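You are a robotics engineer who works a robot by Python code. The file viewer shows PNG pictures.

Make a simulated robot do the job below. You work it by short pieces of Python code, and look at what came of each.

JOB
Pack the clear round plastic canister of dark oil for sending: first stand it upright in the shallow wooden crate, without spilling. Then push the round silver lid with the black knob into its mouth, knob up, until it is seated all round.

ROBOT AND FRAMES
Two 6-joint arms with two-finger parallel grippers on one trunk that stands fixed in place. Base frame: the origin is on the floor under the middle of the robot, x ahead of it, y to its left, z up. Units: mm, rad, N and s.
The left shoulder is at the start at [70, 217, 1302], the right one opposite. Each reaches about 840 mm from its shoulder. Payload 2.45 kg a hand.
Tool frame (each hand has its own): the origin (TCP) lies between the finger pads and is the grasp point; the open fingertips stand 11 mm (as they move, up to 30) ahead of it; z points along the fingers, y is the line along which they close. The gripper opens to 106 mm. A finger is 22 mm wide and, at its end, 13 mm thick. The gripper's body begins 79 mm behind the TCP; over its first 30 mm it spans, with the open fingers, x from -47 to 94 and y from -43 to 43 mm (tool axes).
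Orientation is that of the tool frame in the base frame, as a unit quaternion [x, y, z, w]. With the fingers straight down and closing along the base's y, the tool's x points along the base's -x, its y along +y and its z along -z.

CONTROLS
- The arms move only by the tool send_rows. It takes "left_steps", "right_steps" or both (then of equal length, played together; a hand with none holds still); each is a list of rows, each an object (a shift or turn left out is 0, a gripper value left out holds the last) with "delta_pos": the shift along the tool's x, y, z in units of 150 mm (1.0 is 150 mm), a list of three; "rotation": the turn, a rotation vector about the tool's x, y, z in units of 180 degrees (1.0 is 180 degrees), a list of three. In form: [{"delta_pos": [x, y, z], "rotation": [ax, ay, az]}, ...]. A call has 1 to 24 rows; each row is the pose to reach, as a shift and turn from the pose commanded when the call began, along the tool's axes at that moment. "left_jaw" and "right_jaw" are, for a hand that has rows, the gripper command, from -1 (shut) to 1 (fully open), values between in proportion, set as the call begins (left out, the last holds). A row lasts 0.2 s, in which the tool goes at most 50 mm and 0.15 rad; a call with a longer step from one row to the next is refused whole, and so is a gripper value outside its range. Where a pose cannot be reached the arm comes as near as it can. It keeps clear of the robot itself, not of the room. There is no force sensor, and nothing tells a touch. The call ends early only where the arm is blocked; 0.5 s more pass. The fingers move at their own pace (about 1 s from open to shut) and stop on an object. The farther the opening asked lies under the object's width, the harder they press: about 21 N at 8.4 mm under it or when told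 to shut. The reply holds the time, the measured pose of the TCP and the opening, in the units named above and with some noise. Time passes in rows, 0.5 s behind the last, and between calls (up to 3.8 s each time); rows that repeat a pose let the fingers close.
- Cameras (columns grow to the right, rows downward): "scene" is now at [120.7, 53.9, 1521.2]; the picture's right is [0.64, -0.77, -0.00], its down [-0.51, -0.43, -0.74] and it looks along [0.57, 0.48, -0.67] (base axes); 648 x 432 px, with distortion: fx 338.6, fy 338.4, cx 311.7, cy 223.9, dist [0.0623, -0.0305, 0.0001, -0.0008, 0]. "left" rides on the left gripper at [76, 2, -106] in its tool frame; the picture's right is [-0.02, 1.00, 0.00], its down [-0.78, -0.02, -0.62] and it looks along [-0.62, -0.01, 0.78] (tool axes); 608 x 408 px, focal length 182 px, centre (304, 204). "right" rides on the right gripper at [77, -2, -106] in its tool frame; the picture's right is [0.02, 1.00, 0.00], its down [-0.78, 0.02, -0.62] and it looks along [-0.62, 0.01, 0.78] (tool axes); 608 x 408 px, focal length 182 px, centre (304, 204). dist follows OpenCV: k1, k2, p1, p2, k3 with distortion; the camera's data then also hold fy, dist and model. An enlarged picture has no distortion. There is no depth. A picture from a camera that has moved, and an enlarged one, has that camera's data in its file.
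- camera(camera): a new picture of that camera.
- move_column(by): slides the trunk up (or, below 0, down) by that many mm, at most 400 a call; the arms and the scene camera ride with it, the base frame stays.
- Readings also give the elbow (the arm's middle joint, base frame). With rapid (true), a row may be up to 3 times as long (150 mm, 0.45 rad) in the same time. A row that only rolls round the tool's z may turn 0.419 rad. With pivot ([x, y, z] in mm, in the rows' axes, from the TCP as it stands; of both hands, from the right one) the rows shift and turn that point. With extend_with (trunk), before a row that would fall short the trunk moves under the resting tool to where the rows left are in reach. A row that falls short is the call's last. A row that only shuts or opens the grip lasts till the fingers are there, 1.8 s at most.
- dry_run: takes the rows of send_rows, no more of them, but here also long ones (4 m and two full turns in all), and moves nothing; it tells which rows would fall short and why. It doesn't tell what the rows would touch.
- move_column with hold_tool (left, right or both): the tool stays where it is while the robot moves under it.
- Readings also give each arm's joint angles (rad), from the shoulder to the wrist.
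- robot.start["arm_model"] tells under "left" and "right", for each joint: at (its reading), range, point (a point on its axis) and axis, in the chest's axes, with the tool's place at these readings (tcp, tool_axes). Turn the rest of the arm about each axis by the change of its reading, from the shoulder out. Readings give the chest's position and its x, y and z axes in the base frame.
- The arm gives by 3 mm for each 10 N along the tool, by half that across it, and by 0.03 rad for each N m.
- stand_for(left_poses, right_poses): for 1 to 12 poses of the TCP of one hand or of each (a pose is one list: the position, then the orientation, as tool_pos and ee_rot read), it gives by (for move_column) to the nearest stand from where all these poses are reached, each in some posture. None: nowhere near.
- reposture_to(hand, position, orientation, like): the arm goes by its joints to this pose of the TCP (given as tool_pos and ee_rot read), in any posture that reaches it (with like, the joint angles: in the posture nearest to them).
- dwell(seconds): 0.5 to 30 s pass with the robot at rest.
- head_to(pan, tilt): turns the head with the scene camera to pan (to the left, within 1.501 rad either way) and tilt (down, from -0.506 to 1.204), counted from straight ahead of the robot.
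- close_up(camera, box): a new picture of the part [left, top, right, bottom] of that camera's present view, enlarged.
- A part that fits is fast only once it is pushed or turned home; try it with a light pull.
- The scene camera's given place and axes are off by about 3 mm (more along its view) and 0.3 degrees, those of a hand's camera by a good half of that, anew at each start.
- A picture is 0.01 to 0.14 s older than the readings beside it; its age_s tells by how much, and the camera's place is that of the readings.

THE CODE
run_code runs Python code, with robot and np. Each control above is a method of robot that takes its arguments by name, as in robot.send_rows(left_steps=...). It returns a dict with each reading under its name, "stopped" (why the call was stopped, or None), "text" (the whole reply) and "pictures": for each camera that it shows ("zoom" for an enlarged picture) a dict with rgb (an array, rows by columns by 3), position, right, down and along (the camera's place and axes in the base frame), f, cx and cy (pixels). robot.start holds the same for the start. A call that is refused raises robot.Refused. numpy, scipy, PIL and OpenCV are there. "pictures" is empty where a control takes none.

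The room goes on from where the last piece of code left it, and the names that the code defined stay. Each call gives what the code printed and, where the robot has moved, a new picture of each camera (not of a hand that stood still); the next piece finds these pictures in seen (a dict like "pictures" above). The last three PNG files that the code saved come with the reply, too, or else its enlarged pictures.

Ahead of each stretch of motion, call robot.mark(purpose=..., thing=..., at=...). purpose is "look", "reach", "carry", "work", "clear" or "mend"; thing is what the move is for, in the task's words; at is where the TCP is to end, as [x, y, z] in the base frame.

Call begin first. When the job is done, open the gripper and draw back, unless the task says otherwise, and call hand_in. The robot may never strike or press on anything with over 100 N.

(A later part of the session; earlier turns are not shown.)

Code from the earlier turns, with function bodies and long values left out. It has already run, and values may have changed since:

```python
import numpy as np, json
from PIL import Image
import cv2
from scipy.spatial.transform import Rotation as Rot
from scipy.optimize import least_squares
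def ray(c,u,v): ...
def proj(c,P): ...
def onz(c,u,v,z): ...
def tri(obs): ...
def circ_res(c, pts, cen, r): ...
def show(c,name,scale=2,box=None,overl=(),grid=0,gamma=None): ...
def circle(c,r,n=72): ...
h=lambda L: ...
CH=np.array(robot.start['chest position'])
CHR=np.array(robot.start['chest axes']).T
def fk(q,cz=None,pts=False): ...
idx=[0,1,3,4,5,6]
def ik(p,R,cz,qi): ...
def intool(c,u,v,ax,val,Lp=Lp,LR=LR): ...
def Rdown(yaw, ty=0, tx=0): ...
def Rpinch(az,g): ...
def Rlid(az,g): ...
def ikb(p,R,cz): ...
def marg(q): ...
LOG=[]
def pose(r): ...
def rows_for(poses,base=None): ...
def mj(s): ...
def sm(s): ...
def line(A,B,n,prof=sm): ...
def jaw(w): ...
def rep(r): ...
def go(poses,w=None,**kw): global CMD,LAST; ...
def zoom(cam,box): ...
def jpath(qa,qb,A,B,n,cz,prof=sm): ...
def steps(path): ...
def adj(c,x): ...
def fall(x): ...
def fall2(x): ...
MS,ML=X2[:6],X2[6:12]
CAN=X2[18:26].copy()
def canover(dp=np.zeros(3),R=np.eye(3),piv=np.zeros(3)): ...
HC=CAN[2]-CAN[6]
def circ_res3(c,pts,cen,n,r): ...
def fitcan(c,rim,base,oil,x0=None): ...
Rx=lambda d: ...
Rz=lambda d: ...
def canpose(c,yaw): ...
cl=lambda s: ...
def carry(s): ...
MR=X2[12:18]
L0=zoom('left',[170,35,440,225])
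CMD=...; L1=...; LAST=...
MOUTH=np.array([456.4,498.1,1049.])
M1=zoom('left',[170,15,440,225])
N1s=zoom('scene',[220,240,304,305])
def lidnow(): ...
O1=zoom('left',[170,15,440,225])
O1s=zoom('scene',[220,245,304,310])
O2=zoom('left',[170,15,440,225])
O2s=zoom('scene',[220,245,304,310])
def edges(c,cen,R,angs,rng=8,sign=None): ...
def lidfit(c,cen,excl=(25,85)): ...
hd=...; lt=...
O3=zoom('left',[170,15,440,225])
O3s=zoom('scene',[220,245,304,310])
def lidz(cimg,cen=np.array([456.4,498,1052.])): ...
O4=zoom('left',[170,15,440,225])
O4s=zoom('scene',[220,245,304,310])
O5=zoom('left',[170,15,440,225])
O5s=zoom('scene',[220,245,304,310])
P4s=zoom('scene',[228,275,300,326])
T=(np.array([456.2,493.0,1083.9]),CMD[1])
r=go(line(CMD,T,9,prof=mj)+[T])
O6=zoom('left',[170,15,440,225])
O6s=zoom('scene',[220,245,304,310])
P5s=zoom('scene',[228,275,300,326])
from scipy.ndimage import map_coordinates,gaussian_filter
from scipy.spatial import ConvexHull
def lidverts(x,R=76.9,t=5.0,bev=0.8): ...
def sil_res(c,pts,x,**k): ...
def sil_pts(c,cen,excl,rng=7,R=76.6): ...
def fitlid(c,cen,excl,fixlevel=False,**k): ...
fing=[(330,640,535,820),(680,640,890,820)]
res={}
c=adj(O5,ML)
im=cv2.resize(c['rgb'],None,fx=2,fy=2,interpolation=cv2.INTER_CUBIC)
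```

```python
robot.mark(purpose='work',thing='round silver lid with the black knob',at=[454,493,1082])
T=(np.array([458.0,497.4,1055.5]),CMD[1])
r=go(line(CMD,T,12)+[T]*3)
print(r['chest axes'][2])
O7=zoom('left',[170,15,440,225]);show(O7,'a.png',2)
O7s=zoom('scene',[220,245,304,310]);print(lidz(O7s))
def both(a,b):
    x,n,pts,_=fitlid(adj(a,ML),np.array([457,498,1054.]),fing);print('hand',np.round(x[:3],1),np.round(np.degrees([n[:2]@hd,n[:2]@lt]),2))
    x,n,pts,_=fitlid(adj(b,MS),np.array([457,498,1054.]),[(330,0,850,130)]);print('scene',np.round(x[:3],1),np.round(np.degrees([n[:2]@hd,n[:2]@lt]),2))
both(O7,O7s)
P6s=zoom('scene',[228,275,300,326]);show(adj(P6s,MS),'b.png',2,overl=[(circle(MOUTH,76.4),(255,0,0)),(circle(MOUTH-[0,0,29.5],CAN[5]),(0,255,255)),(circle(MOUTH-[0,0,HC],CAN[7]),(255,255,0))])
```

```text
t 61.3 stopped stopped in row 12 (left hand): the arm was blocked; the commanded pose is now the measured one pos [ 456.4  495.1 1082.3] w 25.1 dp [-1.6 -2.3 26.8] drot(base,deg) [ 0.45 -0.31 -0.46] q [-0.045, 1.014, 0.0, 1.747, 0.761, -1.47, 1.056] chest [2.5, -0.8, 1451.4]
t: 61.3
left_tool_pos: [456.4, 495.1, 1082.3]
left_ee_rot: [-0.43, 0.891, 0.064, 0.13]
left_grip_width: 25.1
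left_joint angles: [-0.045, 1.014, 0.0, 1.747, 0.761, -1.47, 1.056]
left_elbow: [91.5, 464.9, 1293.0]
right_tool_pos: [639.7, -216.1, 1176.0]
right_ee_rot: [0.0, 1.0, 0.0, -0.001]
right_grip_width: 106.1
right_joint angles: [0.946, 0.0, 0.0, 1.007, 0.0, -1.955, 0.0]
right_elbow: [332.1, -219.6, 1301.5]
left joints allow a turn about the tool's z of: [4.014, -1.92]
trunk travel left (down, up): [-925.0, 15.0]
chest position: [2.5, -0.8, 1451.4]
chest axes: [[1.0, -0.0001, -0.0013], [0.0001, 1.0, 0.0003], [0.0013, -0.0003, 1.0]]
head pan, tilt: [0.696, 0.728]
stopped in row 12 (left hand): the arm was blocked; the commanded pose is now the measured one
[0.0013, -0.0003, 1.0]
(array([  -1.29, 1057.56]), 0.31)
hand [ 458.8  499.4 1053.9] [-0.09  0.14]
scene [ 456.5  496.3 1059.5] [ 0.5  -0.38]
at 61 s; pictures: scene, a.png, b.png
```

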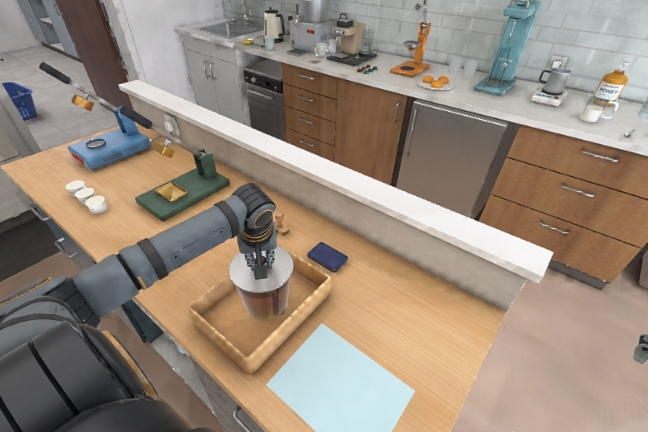

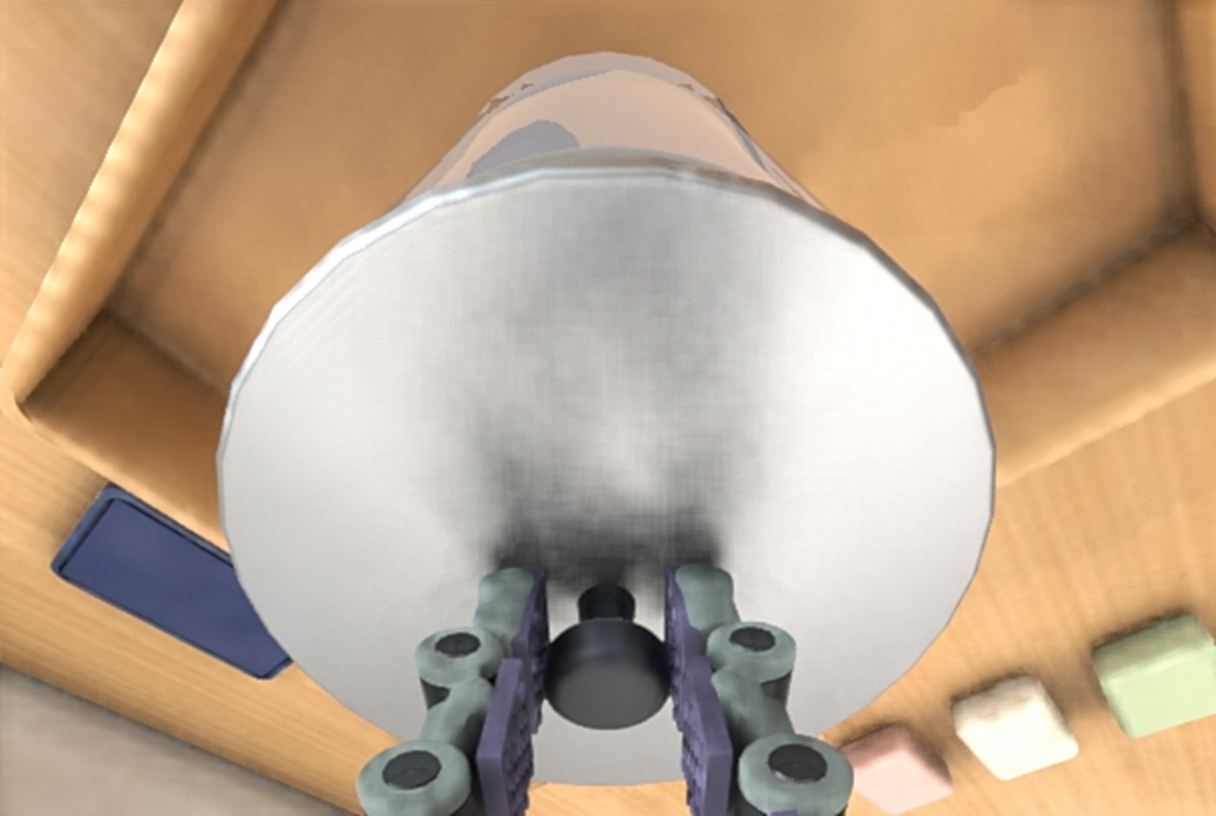

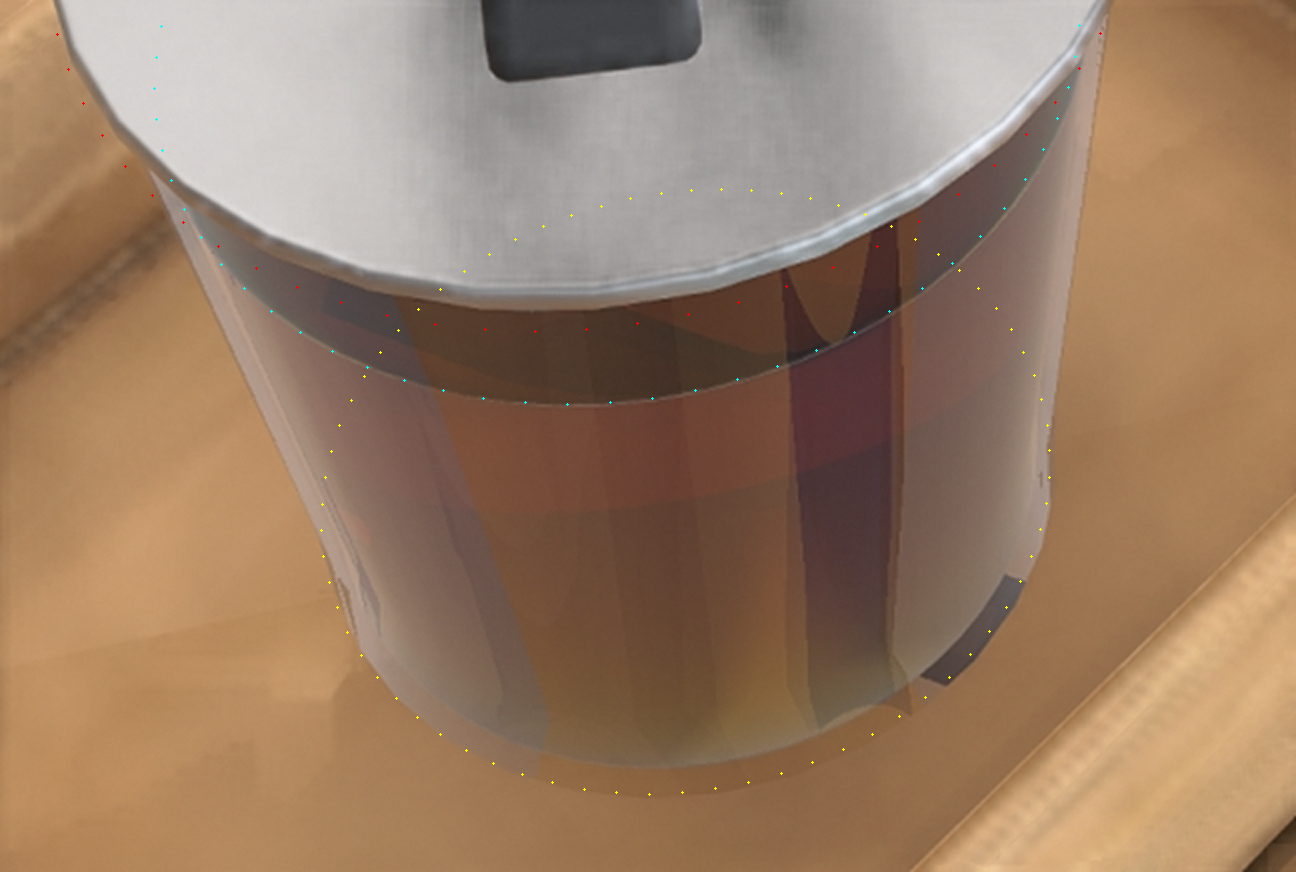

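```python
CMD=pose(LAST)
AMr=robot.start['arm_model']['right']
q0r=np.array(AMr['at']);PTr=np.array(AMr['point']);AXr=np.array(AMr['axis']);RGr=np.array(AMr['range'])
def fkr(q,cz=1451):
    R=np.eye(3);t=np.zeros(3);J=[]
    for i in range(7):
        J.append(R@PTr[i]+t)
        if i==2: continue
        Ri=Rot.from_rotvec(AXr[i]/np.linalg.norm(AXr[i])*(q[i]-q0r[i])).as_matrix()
        t=t+R@(PTr[i]-Ri@PTr[i]);R=R@Ri
    c=CH.copy();c[2]=cz
    return CHR@(R@np.array(AMr['tcp'])+t)+c,CHR@R@np.array(AMr['tool_axes']).T,np.array([CHR@j+c for j in J])
camT=np.array([77,-2,-106.]);camA=np.array([-0.62,0.01,0.78]);camR=np.array([0.02,1,0]);camD=np.array([-0.78,0.02,-0.62])
qr=np.array(LAST['right_joint angles']);tg=np.array([456,498,1045.])
def cost(x):
    q=np.zeros(7);q[idx]=x;p,R,J=fkr(q);c=p+R@camT;d=R.T@(tg-c)
    u=d@camR/(d@camA);v=d@camD/(d@camA)
    return np.r_[(c[2]-1040)/3,(np.linalg.norm(tg-c))/60,max(0,abs(u)-0.6)*20,max(0,v+0.45)*20,max(0,-0.7-v)*20,max(0,0.5-d@camA/np.linalg.norm(d))*50,(x-qr[idx])*1.0,max(0,985-p[2])/3,max(0,c[0]-520)/30]
rs=least_squares(cost,np.array([0.3,-0.25,1.2,0.0,-1.0,0.8]),bounds=(RGr[idx,0]+0.08,RGr[idx,1]-0.08))
rs2=least_squares(cost,np.array([0.3,-0.25,1.2,0.0,-1.0,-0.8]),bounds=(RGr[idx,0]+0.08,RGr[idx,1]-0.08))
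for r_ in (rs,rs2):
    q=np.zeros(7);q[idx]=r_.x;p,R,J=fkr(q);c=p+R@camT;d=R.T@(tg-c)
    print(round(r_.cost,1),np.round(q,2),'tcp',np.round(p),'cam',np.round(c),'z',np.round(R[:,2],2),'x',np.round(R[:,0],2),'px',np.round([304+182*d@camR/(d@camA),204+182*d@camD/(d@camA)]),'dist',round(np.linalg.norm(d)),'elbow',np.round(J[3]))
Q1=zoom('left',[250,25,360,99]);show(Q1,'a.png',2,gamma=1.0)
```

```text
1410.5 [ 0.89 -0.32  0.    0.14 -1.25 -1.24  0.54] tcp [ 625. -179.  985.] cam [ 518. -127. 1040.] z [ 0.33 -0.74 -0.59] x [-0.94 -0.33 -0.11] px [ 66. -68.] dist 628 elbow [ 307. -121. 1296.]
24.7 [ 0.65 -0.32  0.    0.21  1.4  -1.17 -0.23] tcp [478. 196. 996.] cam [ 407.   95. 1040.] z [ 0.    0.99 -0.13] x [-0.9   0.06  0.42] px [344.  75.] dist 406 elbow [ 263. -121. 1244.]
at 61 s; pictures: a.png
```

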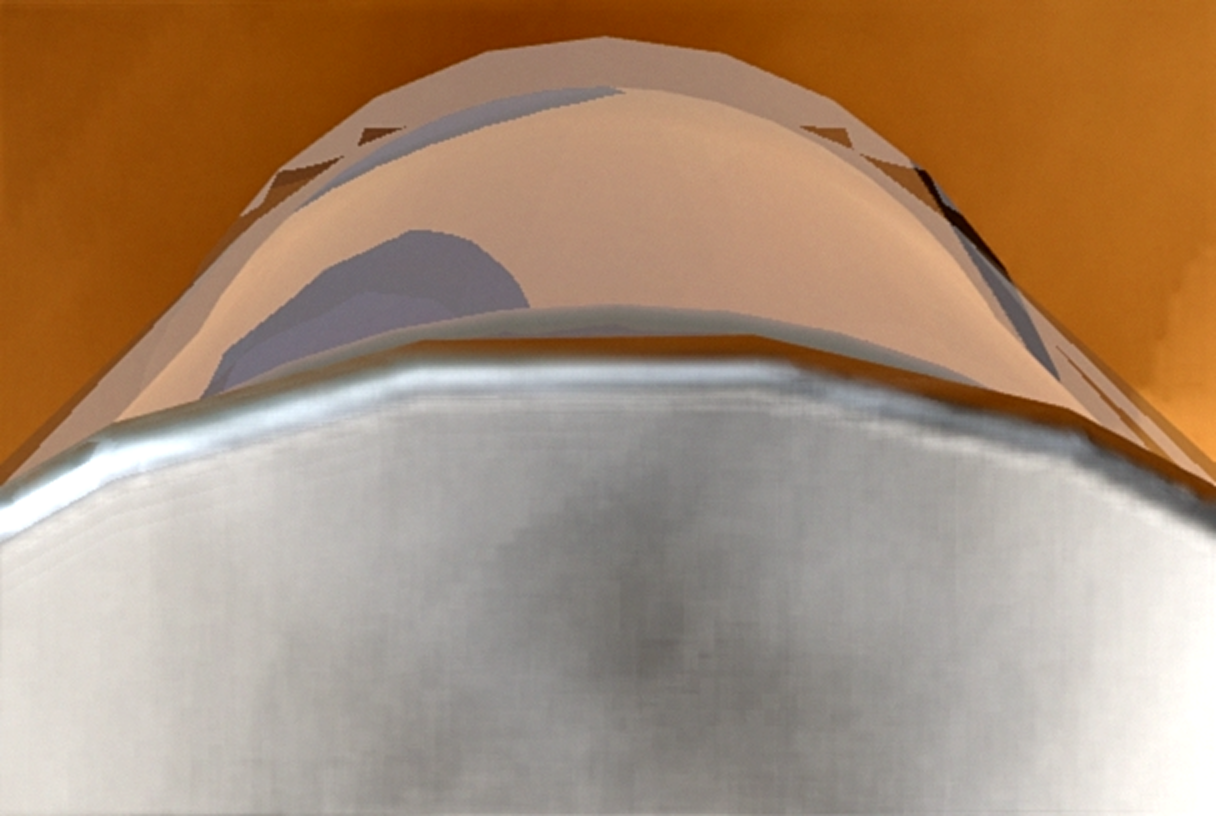

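```python
HP=np.array([[x,y,z] for x in(-15,15) for y in(-82,82) for z in(15,-60)]+[[x,y,z] for x in(-47,94) for y in(-43,43) for z in(-79,-130)],float)
def cost2(x):
    q=np.zeros(7);q[idx]=x;p,R,J=fkr(q);c=p+R@camT;d=R.T@(tg-c)
    u=d@camR/(d@camA);v=d@camD/(d@camA);low=(HP@R.T+p)[:,2].min()
    return np.r_[(c[2]-1046)/3,(np.linalg.norm(tg-c))/60,max(0,abs(u)-0.7)*20,max(0,v+0.45)*20,max(0,-0.75-v)*20,(x-qr[idx])*1.0,max(0,950-low)/2]
lo=RGr[idx,0]+0.1;lo[2]=0.35
rs=least_squares(cost2,np.array([0.6,-0.28,0.4,1.2,-1.1,-0.3]),bounds=(lo,RGr[idx,1]-0.1))
qv=np.zeros(7);qv[idx]=rs.x;p,R,J=fkr(qv);c=p+R@camT;d=R.T@(tg-c)
print(np.round(qv,2),'tcp',np.round(p),'cam',np.round(c),'px',np.round([304+182*d@camR/(d@camA),204+182*d@camD/(d@camA)]),'dist',round(np.linalg.norm(d)))
RB=(np.array(LAST['right_tool_pos']),Rot.from_quat(LAST['right_ee_rot']).as_matrix())
p0,R0,_=fkr(qr);e0=RB[0]-p0
rpath=[]
for s in sm(np.arange(1,23)/22):
    p,R,J=fkr(qr+(qv-qr)*s);rpath.append((p+e0,Rot.from_matrix(R).as_matrix()))
for p,R in rpath[::3]:
    W_=HP@R.T+p;print(np.round(p),np.round(W_.min(0)),np.round(W_.max(0)))
P=[RB]+rpath;print(max(np.linalg.norm(a[0]-b[0]) for a,b in zip(P,P[1:])),max(Rot.from_matrix(a[1].T@b[1]).magnitude() for a,b in zip(P,P[1:])))
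print(robot.dry_run(right_steps=rows_for(rpath,RB))['text'])
```

```text
[ 0.61 -0.3   0.    0.35  1.49 -1.24 -0.43] tcp [ 505.  183. 1034.] cam [ 424.   81. 1046.] px [307.  66.] dist 418
[ 640. -214. 1174.] [ 546. -296. 1158.] [ 687. -131. 1305.]
[ 636. -177. 1146.] [ 541. -267. 1121.] [ 690.  -92. 1282.]
[ 619. -100. 1100.] [ 527. -207. 1055.] [ 686.  -17. 1238.]
[ 586.   -3. 1062.] [ 499. -144.  996.] [ 663.   69. 1189.]
[ 549.   85. 1046.] [466. -68. 966.] [ 624.  137. 1147.]
[ 524.  143. 1041.] [438.  -1. 957.] [ 584.  176. 1134.]
[ 511.  173. 1036.] [411.  40. 952.] [ 563.  193. 1122.]
[ 507.  182. 1032.] [400.  49. 949.] [ 557.  198. 1116.]
37.00454424596788 0.12438322416549327
right hand would fall short: row 19, 20, 21, 22 (row 19: the arm would meet the robot's body; short by 7.0 mm and 0.052 rad; the last pose is in reach with the trunk moved by -750.0 mm; with extend_with the robot looks for a place from which the rows are in reach)
at 61 s; pictures: scene
```

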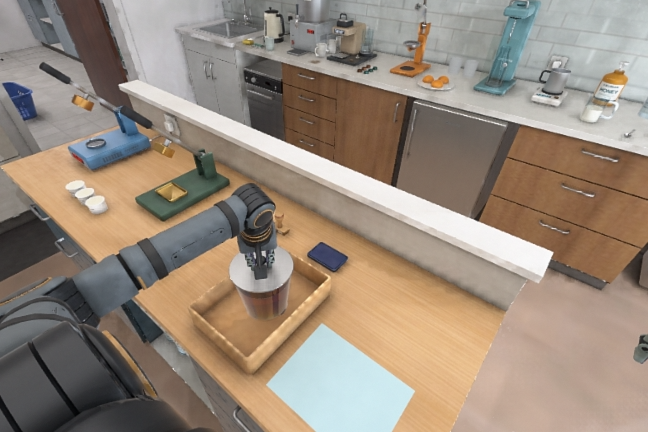

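```python
lo[1]=-0.22
rs=least_squares(cost2,np.array([0.6,-0.2,0.4,1.3,-1.1,-0.3]),bounds=(lo,RGr[idx,1]-0.1))
qv=np.zeros(7);qv[idx]=rs.x;p,R,J=fkr(qv);c=p+R@camT;print(np.round(qv,2),np.round(p),np.round(c))
rpath=[]
for s in sm(np.arange(1,22)/21):
    p,R,J=fkr(qr+(qv-qr)*s);rpath.append((p+e0,Rot.from_matrix(R).as_matrix()))
print('lowest',min((HP@R.T+p)[:,2].min() for p,R in rpath))
d=robot.dry_run(right_steps=rows_for(rpath,RB));print(d['text'])
if 'would fall short' not in d['text']:
    robot.mark(purpose='look',thing='round silver lid with the black knob',at=np.round(rpath[-1][0]).tolist())
    r=robot.send_rows(right_steps=rows_for(rpath,RB));LAST=r;rep(r);print(r['right_tool_pos'],r['chest axes'][2])
    cR=robot.camera(camera='right')['pictures']['right'];u,v=proj(cR,[456,498,1040])[0];print(u,v)
    RBOX=[int(u-62),max(0,int(v-52)),int(u+62),int(v+52)]
    V1=zoom('right',RBOX);show(V1,'a.png',2)
```

```text
[ 0.62 -0.22  0.    0.35  1.51 -1.34 -0.4 ] [ 514.  135. 1033.] [ 435.   31. 1046.]
lowest 948.8349665274686
every row is in reach
t 66.1 stopped None pos [ 455.6  496.  1084.1] w 25.1 dp [-0.8  0.9  1.8] drot(base,deg) [-0.31 -0.15 -0.04] q [-0.047, 1.014, 0.0, 1.745, 0.764, -1.468, 1.054] chest [1.4, -0.2, 1452.5]
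[518.0, 132.1, 1030.3] [0.002, 0.0004, 1.0]
303.3142200608564 62.920396189118435
at 66 s; pictures: scene, right, a.png
```

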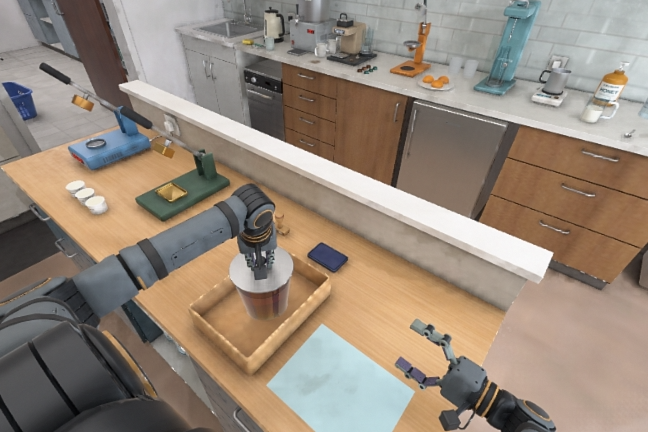

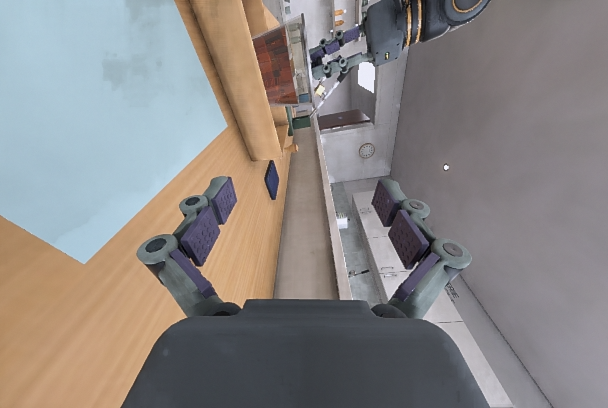

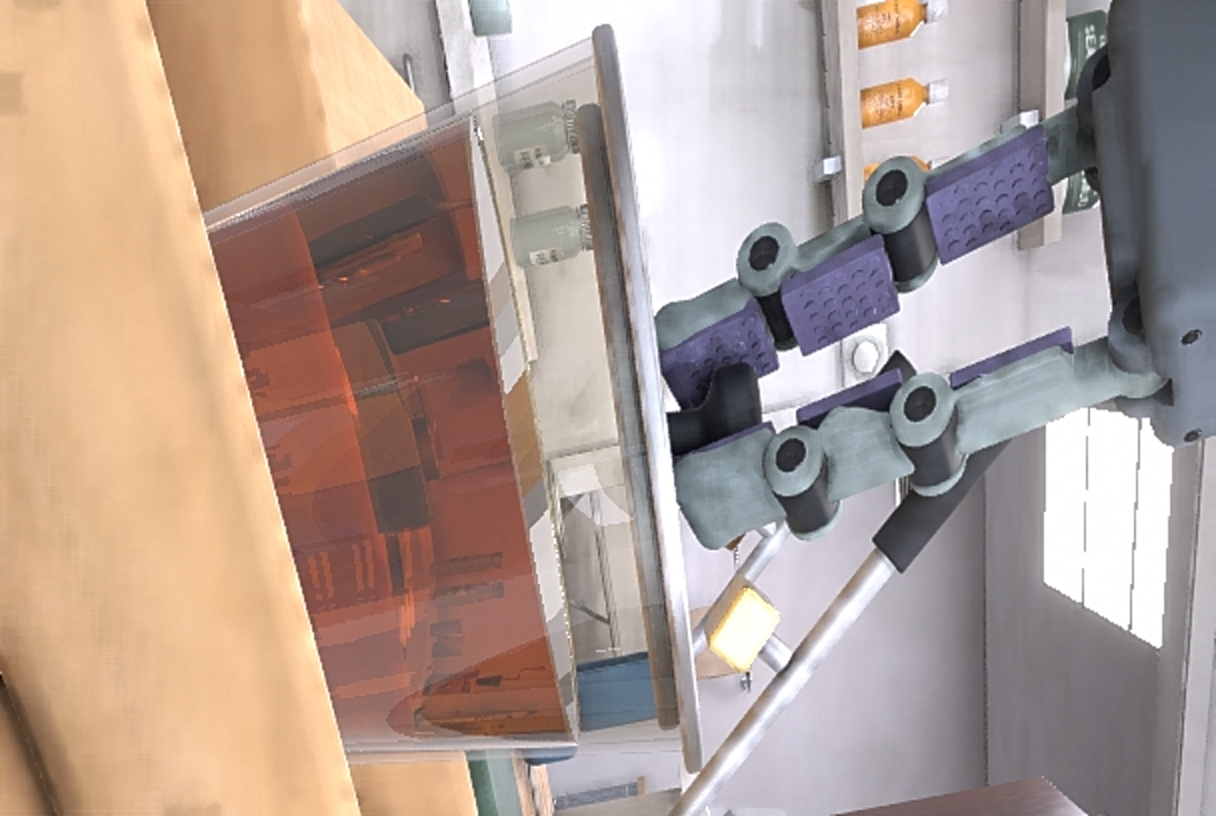

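```python
def rect(cams,cen,xr=(-90,90),zr=(-42,22),s=7):
    c0=cams[0];w=cen-np.array(c0['position']);w[2]=0;w/=np.linalg.norm(w);e=np.array([w[1],-w[0],0])
    xs=np.arange(xr[0],xr[1],1/s);zs=np.arange(zr[1],zr[0],-1/s)
    Xg,Zg=np.meshgrid(xs,zs);P=cen+Xg[...,None]*e+Zg[...,None]*np.array([0,0,1.])
    acc=np.zeros(Xg.shape+(3,));n=np.zeros(Xg.shape+(1,))
    for c in cams:
        uv=proj(c,P.reshape(-1,3)).reshape(Xg.shape+(2,)).astype(np.float32)
        im=cv2.remap(c['rgb'],uv[...,0],uv[...,1],cv2.INTER_CUBIC);H,W=c['rgb'].shape[:2]
        ok=((uv[...,0]>1)&(uv[...,0]<W-2)&(uv[...,1]>1)&(uv[...,1]<H-2))[...,None];acc+=im*ok;n+=ok
    im=(acc/np.maximum(n,1)).astype(np.uint8)
    for x in range(int(np.ceil(xr[0]/10))*10,xr[1],10):
        u=int((x-xr[0])*s);cv2.line(im,(u,0),(u,8),(255,0,0),1);cv2.putText(im,str(x),(u-10,20),0,0.38,(255,0,0))
    for z in range(int(np.ceil(zr[0]/5))*5,zr[1],5):
        v=int((zr[1]-z)*s);cv2.line(im,(0,v),(8,v),(255,0,0),1);cv2.putText(im,str(z),(10,v+4),0,0.38,(255,0,0))
    return im
def side(name):
    cs=[adj(zoom('right',b),MR) for b in ([253,2,353,69],[255,55,355,122])]
    a=rect(cs,MOUTH)
    b=np.hstack([rect(cs,MOUTH,(-88,-48),(-16,12),15.75)[:440,:630],rect(cs,MOUTH,(48,88),(-16,12),15.75)[:440,:630]])
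    Image.fromarray(np.vstack([a[:,:1260],b])).save(name);return cs
V2=side('a.png')
V2s=zoom('scene',[220,245,304,310]);V2l=zoom('left',[170,15,440,225]);both(V2l,V2s)
```

```text
hand [ 459.8  499.9 1055.1] [-0.27  0.02]
scene [ 456.7  496.7 1059.5] [ 0.8  -0.32]
at 66 s; pictures: a.png
```

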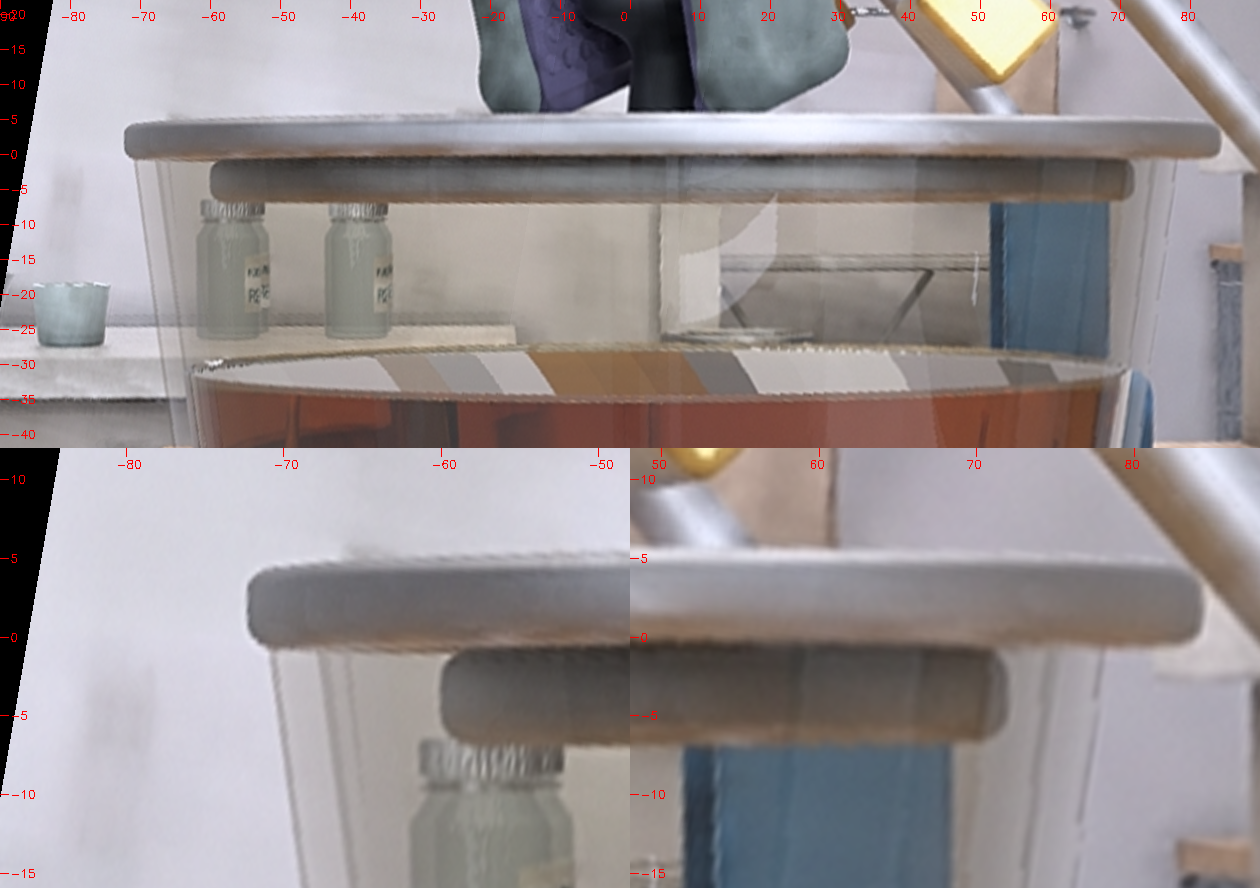

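```python
robot.mark(purpose='mend',thing='round silver lid with the black knob',at=[453.5,493.8,1088.5])
T=(CMD[0]+np.array([-2.2,-2.2,5.5]),CMD[1])
r=go(line(CMD,T,5)+[T]*2);print(r['chest axes'][2])
V3=side('a.png')
V3s=zoom('scene',[220,245,304,310]);V3l=zoom('left',[170,15,440,225]);both(V3l,V3s)
```

```text
t 67.6 stopped None pos [ 454.1  496.1 1087.1] w 25.1 dp [-0.1  3.2 -0.7] drot(base,deg) [-0.05 -0.15 -0.02] q [-0.063, 1.035, 0.0, 1.765, 0.775, -1.464, 1.075] chest [3.2, 2.5, 1453.0]
[0.0029, 0.0018, 1.0]
hand [ 459.   500.  1054.8] [-0.73 -0.23]
scene [ 455.7  496.8 1061.2] [ 0.63 -0.33]
at 68 s; pictures: scene, a.png
```

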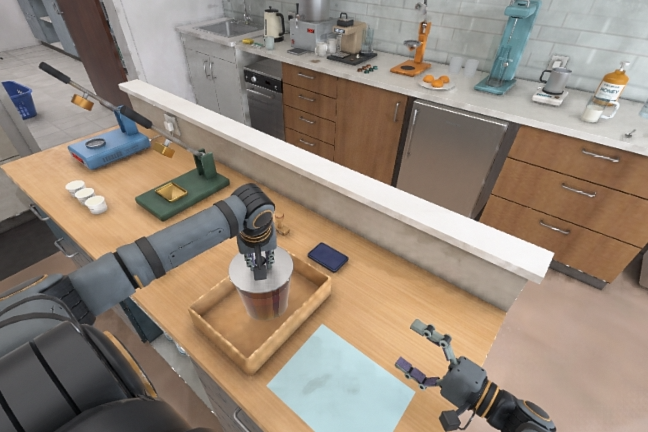

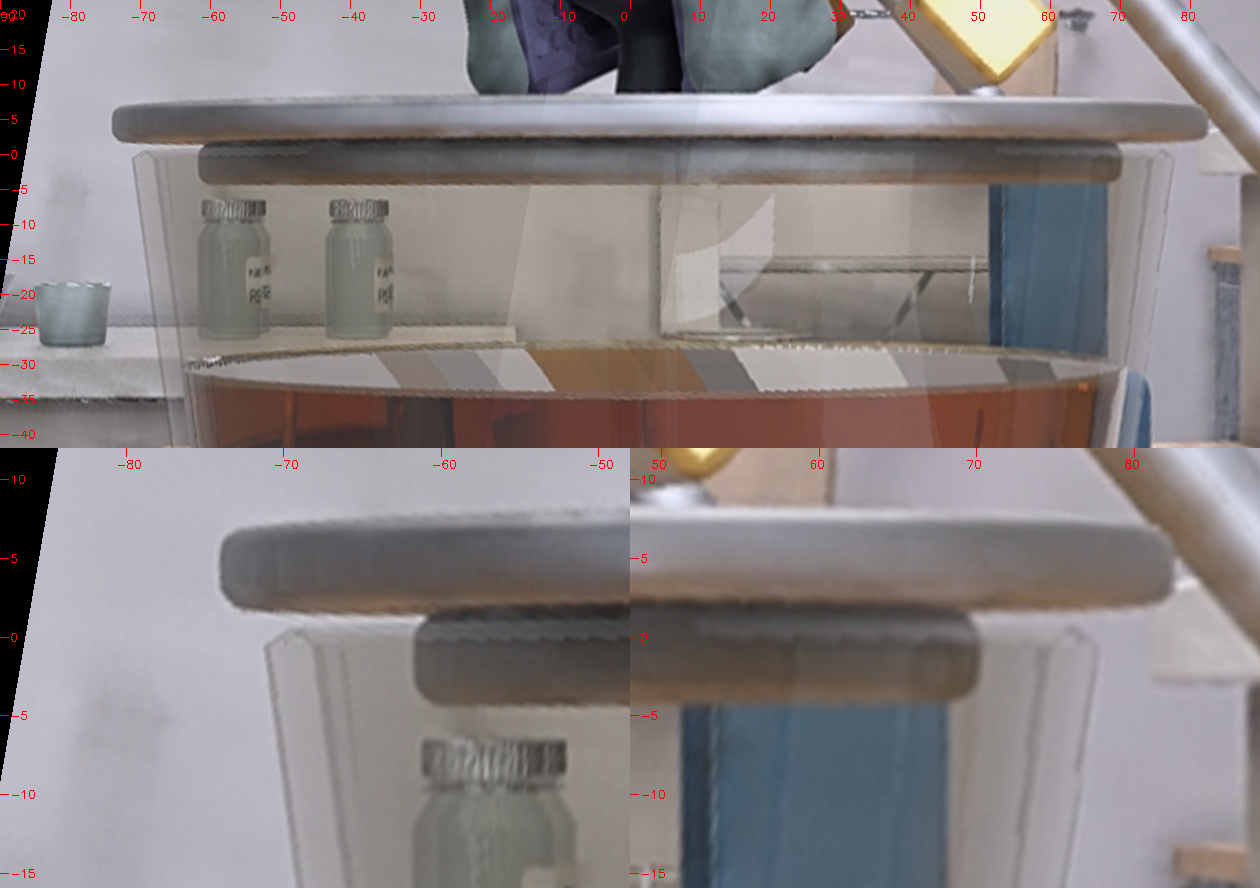

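```python
T=(CMD[0]+np.array([-0.9,-2.0,8.0]),CMD[1])
r=go(line(CMD,T,5)+[T]*2);print(r['chest axes'][2])
V4=side('a.png')
V4s=zoom('scene',[220,245,304,310]);V4l=zoom('left',[170,15,440,225])
def both(a,b,z=1054.):
    x,n,pts,_=fitlid(adj(a,ML),np.array([457,498,z]),fing);print('hand',np.round(x[:3],1),np.round(np.degrees([n[:2]@hd,n[:2]@lt]),2))
    x,n,pts,_=fitlid(adj(b,MS),np.array([457,498,z]),[(330,0,850,130)]);print('scene',np.round(x[:3],1),np.round(np.degrees([n[:2]@hd,n[:2]@lt]),2))
both(V4l,V4s,1065.)
show(adj(V4s,MS),'b.png',2,overl=[(circle(MOUTH,CAN[3]),(0,255,0)),(circle(MOUTH-[0,0,29.5],CAN[5]),(0,255,255))])
```

```text
t 69.1 stopped None pos [ 453.3  493.6 1094.2] w 25.1 dp [ 0.   2.7 -1.6] drot(base,deg) [-0.05 -0.15 -0.02] q [-0.072, 1.072, 0.0, 1.787, 0.806, -1.466, 1.1] chest [3.2, 2.6, 1453.0]
[0.0029, 0.002, 1.0]
hand [ 457.3  499.3 1063.3] [ 0.03 -0.37]
scene [ 454.1  494.8 1070. ] [ 0.26 -0.46]
at 69 s; pictures: scene, left, a.png, b.png
```

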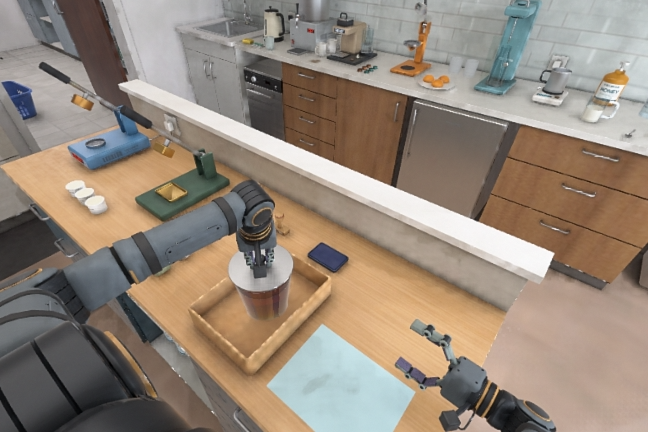

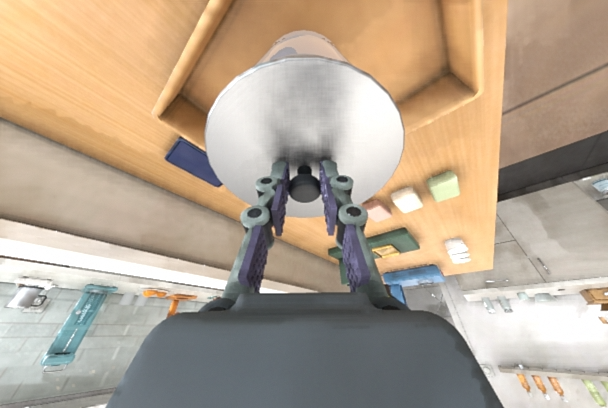

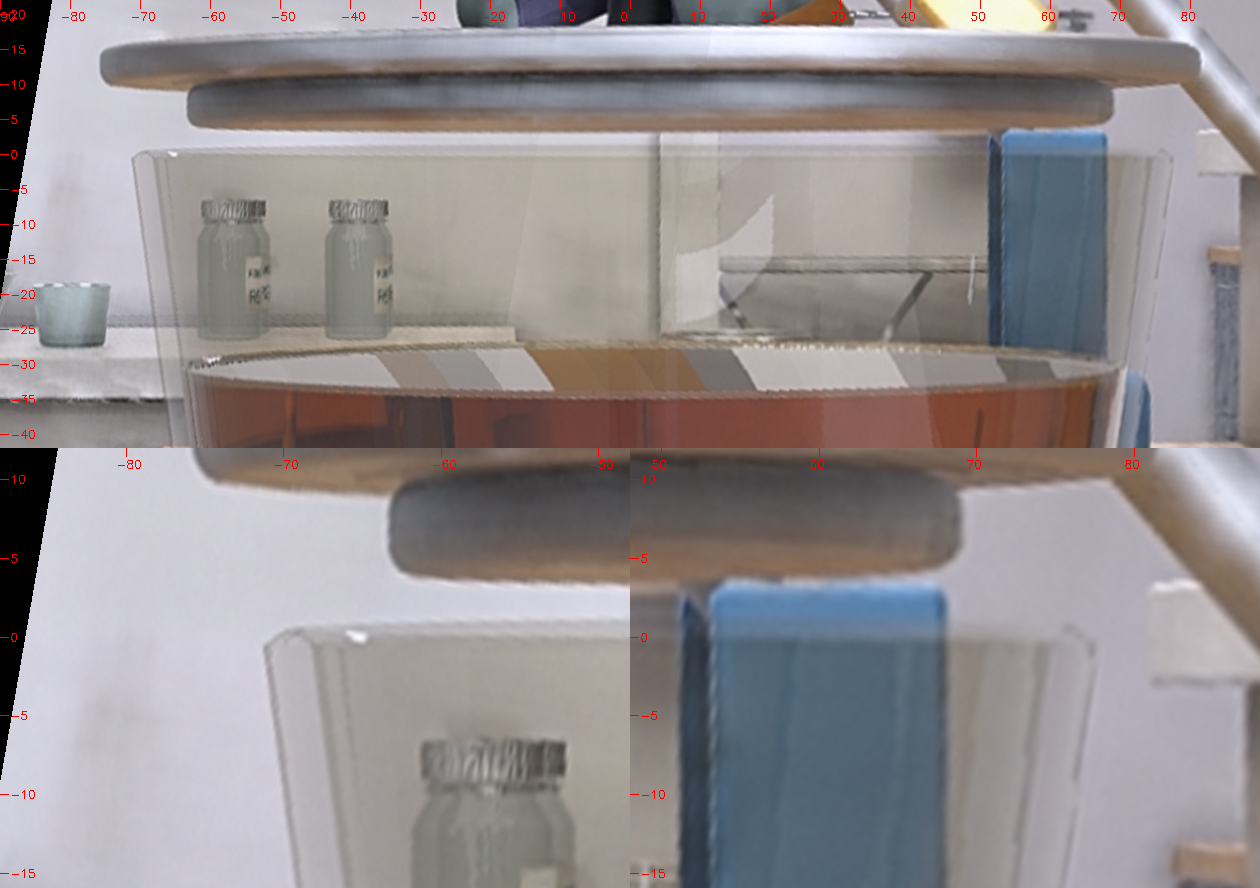

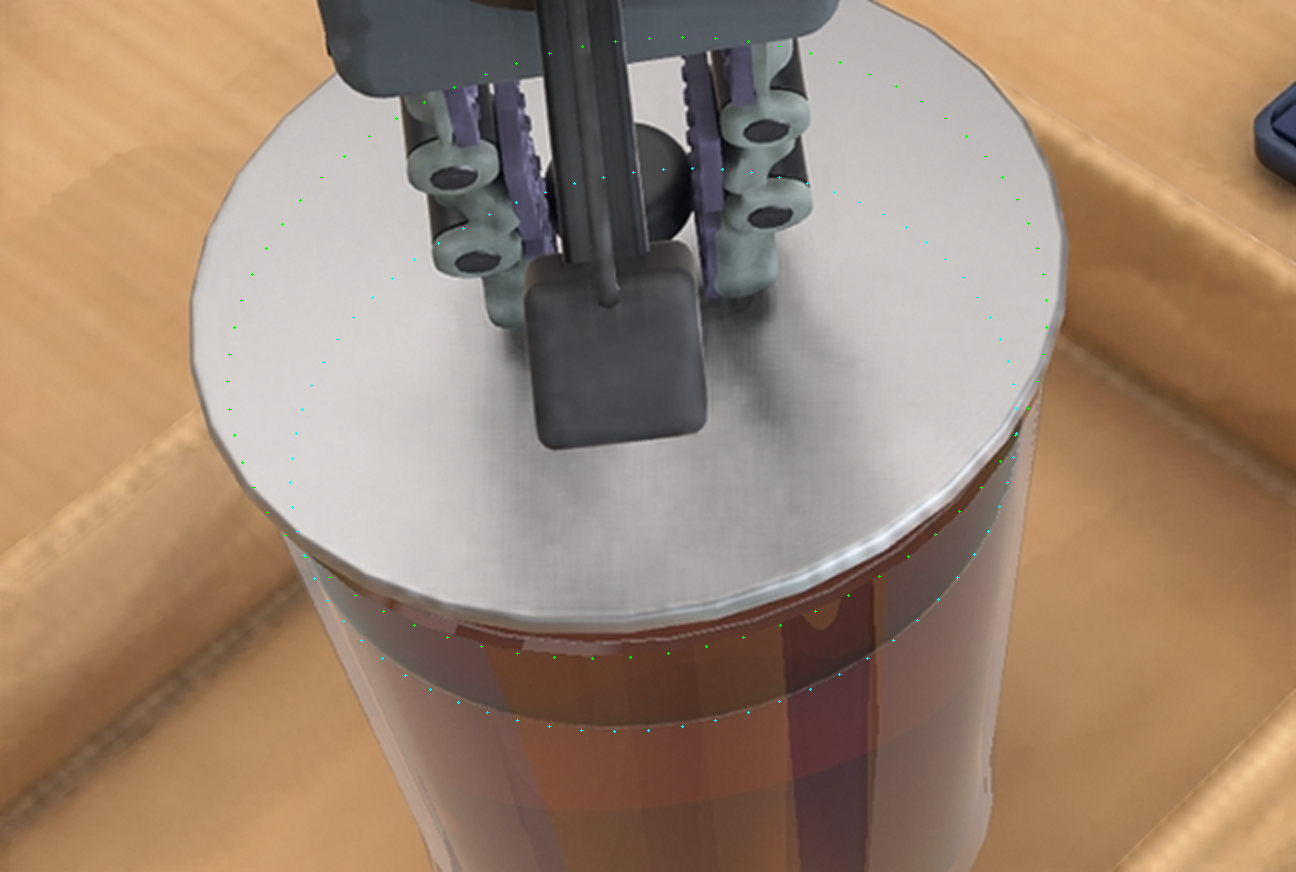

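```python
robot.mark(purpose='work',thing='round silver lid with the black knob',at=[453.5,493.6,1084])
C0=CMD
T=(C0[0]+np.array([0.2,0,-8.0]),CMD[1])
r=go(line(CMD,T,5)+[T]*3);print(r['chest axes'][2])
V5=side('a.png')
```

```text
t 70.8 stopped None pos [ 453.9  492.3 1086. ] w 25.1 dp [ 0.4  1.4 -1.8] drot(base,deg) [-0.05 -0.15 -0.02] q [-0.066, 1.037, 0.0, 1.773, 0.777, -1.466, 1.082] chest [3.2, 2.6, 1453.1]
[0.0029, 0.0019, 1.0]
at 71 s; pictures: scene, left, a.png
```

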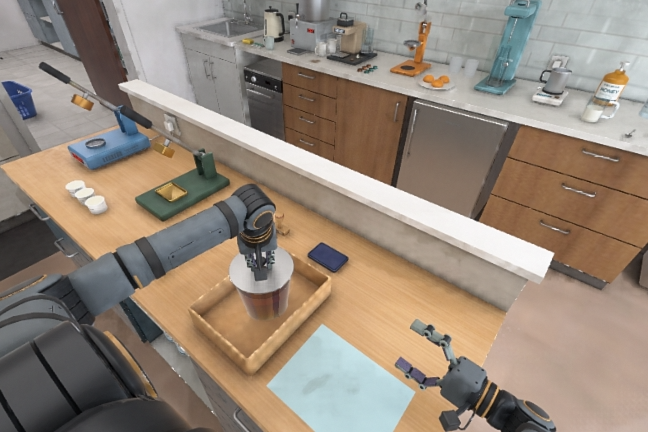

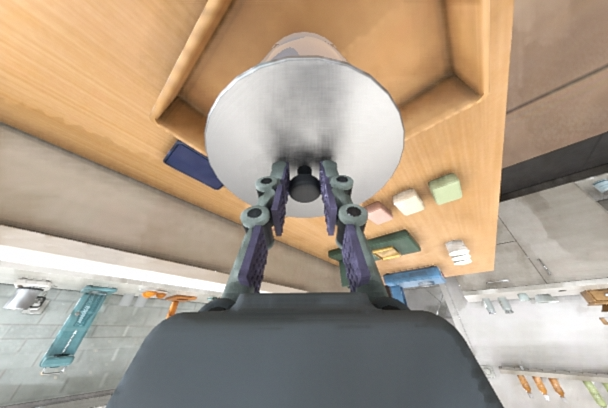

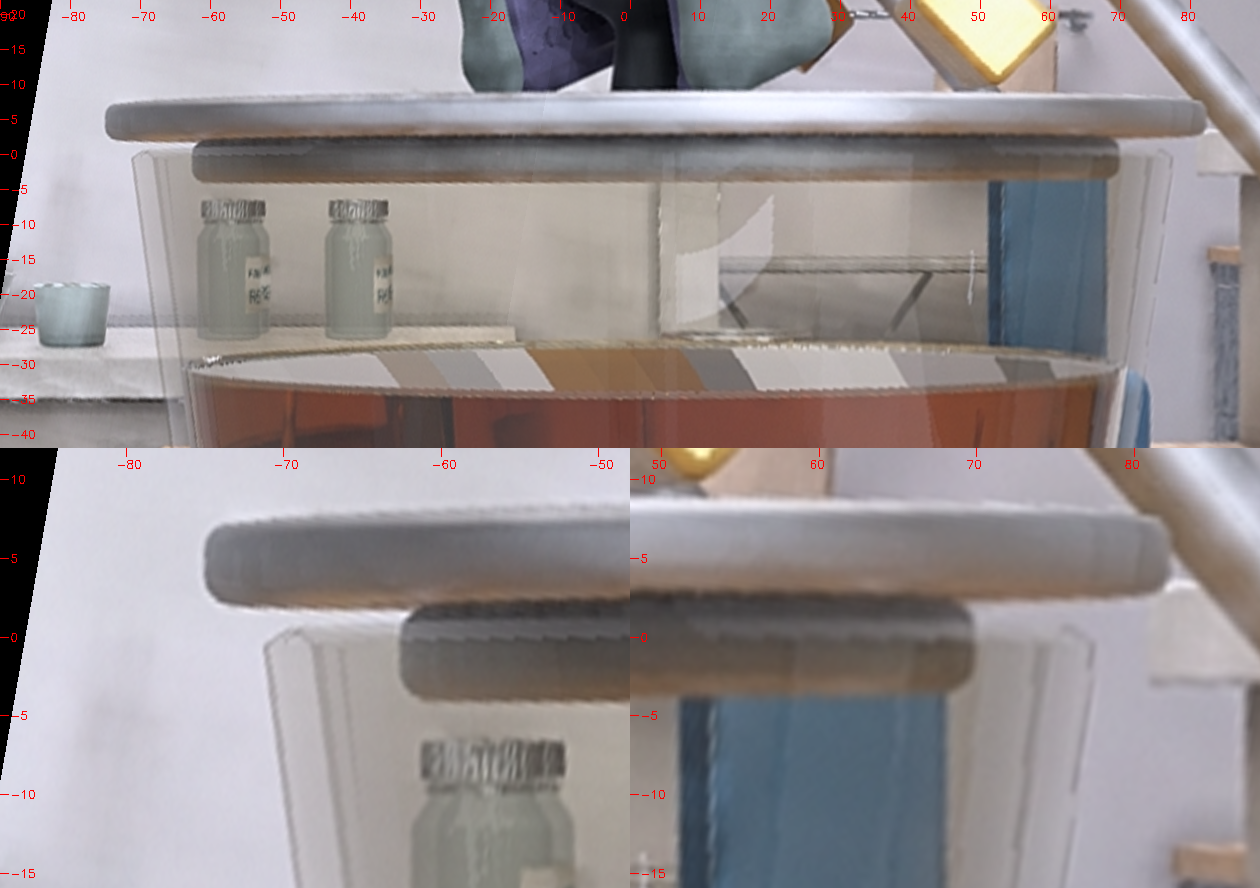

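```python
T0=(C0[0]+np.array([0.0,0.3,-10.7]),CMD[1])
r=go(line(CMD,T0,3)+[T0]*2);print(r['chest axes'][2])
V6=side('a.png')
T=(T0[0]+np.array([1.0,2.3,-12.5]),CMD[1])
r=go(line(CMD,T,7)+[T]*5);print(r['chest axes'][2])
V7=side('b.png')
```

```text
t 72.0 stopped None pos [ 454.   492.4 1082.7] w 25.1 dp [ 0.7  1.2 -2.4] drot(base,deg) [-0.3   0.11 -0.02] q [-0.066, 1.031, 0.0, 1.766, 0.773, -1.464, 1.077] chest [3.0, 2.4, 1453.1]
[0.0028, 0.0018, 1.0]
t 74.5 stopped None pos [ 454.   492.2 1082.4] w 25.1 dp [-0.3 -1.3  9.8] drot(base,deg) [ 0.15 -0.31 -0.02] q [-0.047, 1.004, 0.0, 1.747, 0.747, -1.471, 1.054] chest [1.5, -2.7, 1452.0]
[-0.0004, -0.0008, 1.0]
at 75 s; pictures: scene, a.png, b.png
```

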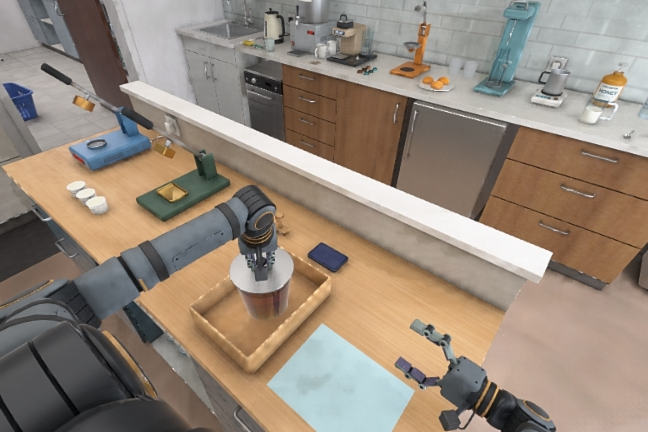

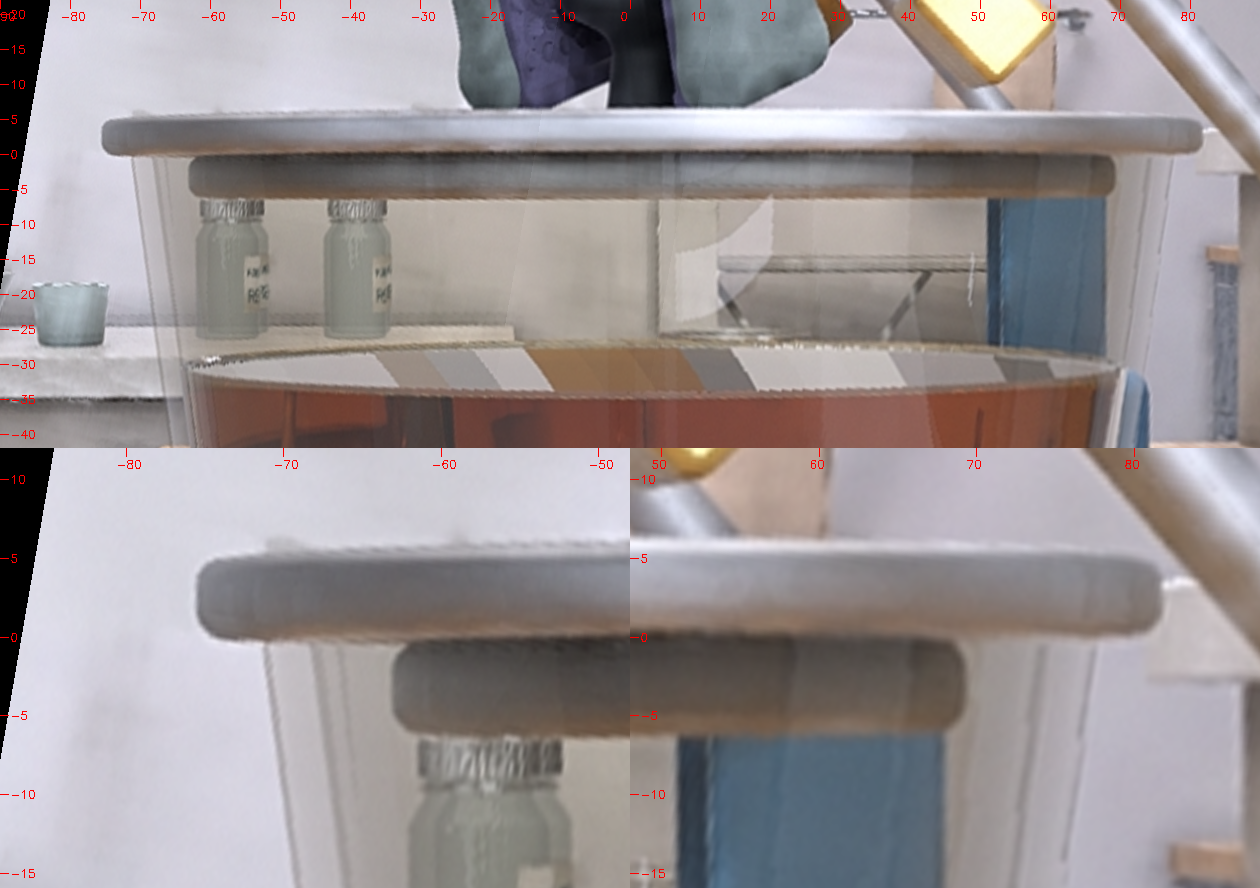

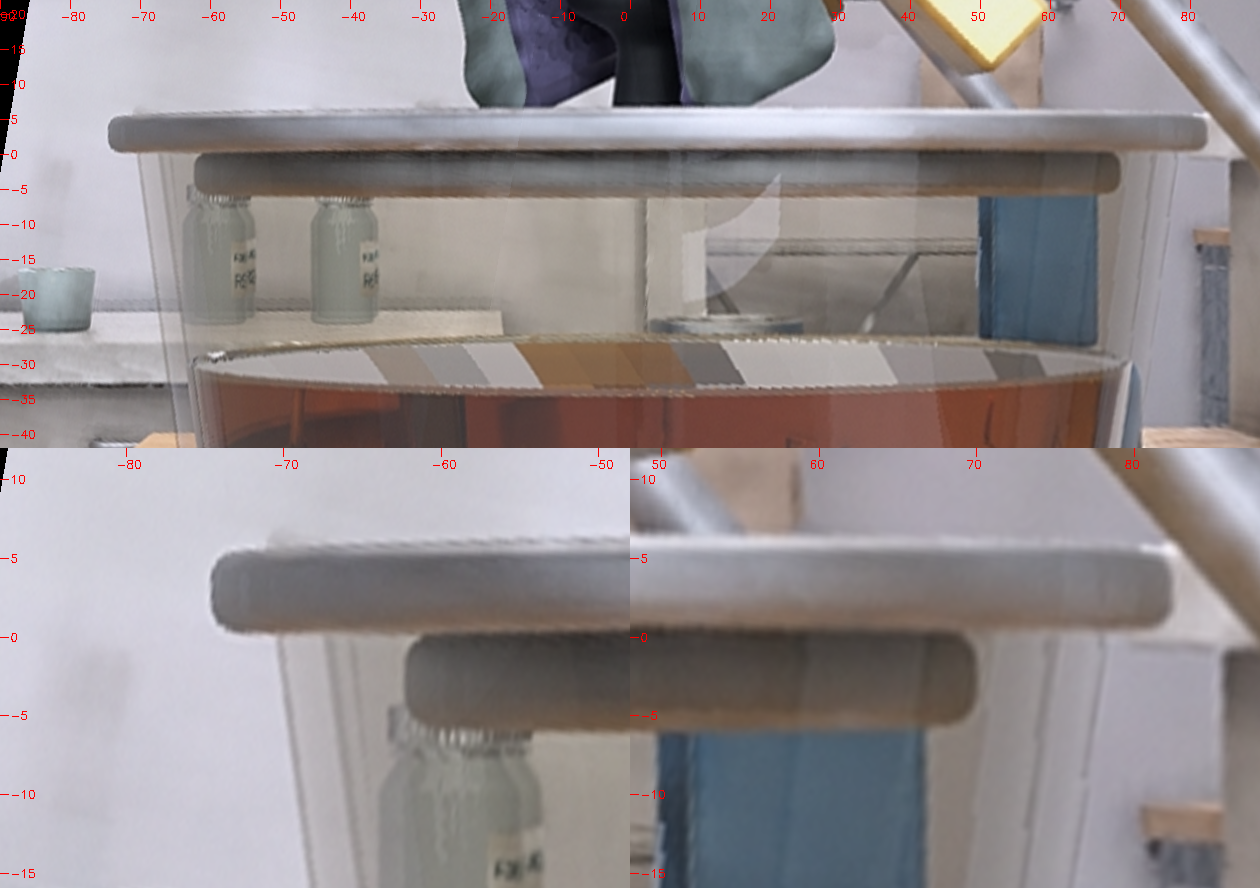

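```python
T=(T0[0]+np.array([0,0,1.3]),CMD[1])
r=go(line(CMD,T,10)+[T]*3);print(r['chest axes'][2])
V8=side('a.png')
```

```text
t 77.2 stopped None pos [ 453.9  494.5 1084.7] w 25.1 dp [ 0.6  3.3 -1.7] drot(base,deg) [-0.05 -0.15 -0.02] q [-0.073, 1.04, 0.0, 1.773, 0.778, -1.461, 1.086] chest [4.3, 2.6, 1452.2]
[0.003, 0.0019, 1.0]
at 77 s; pictures: scene, right, a.png
```

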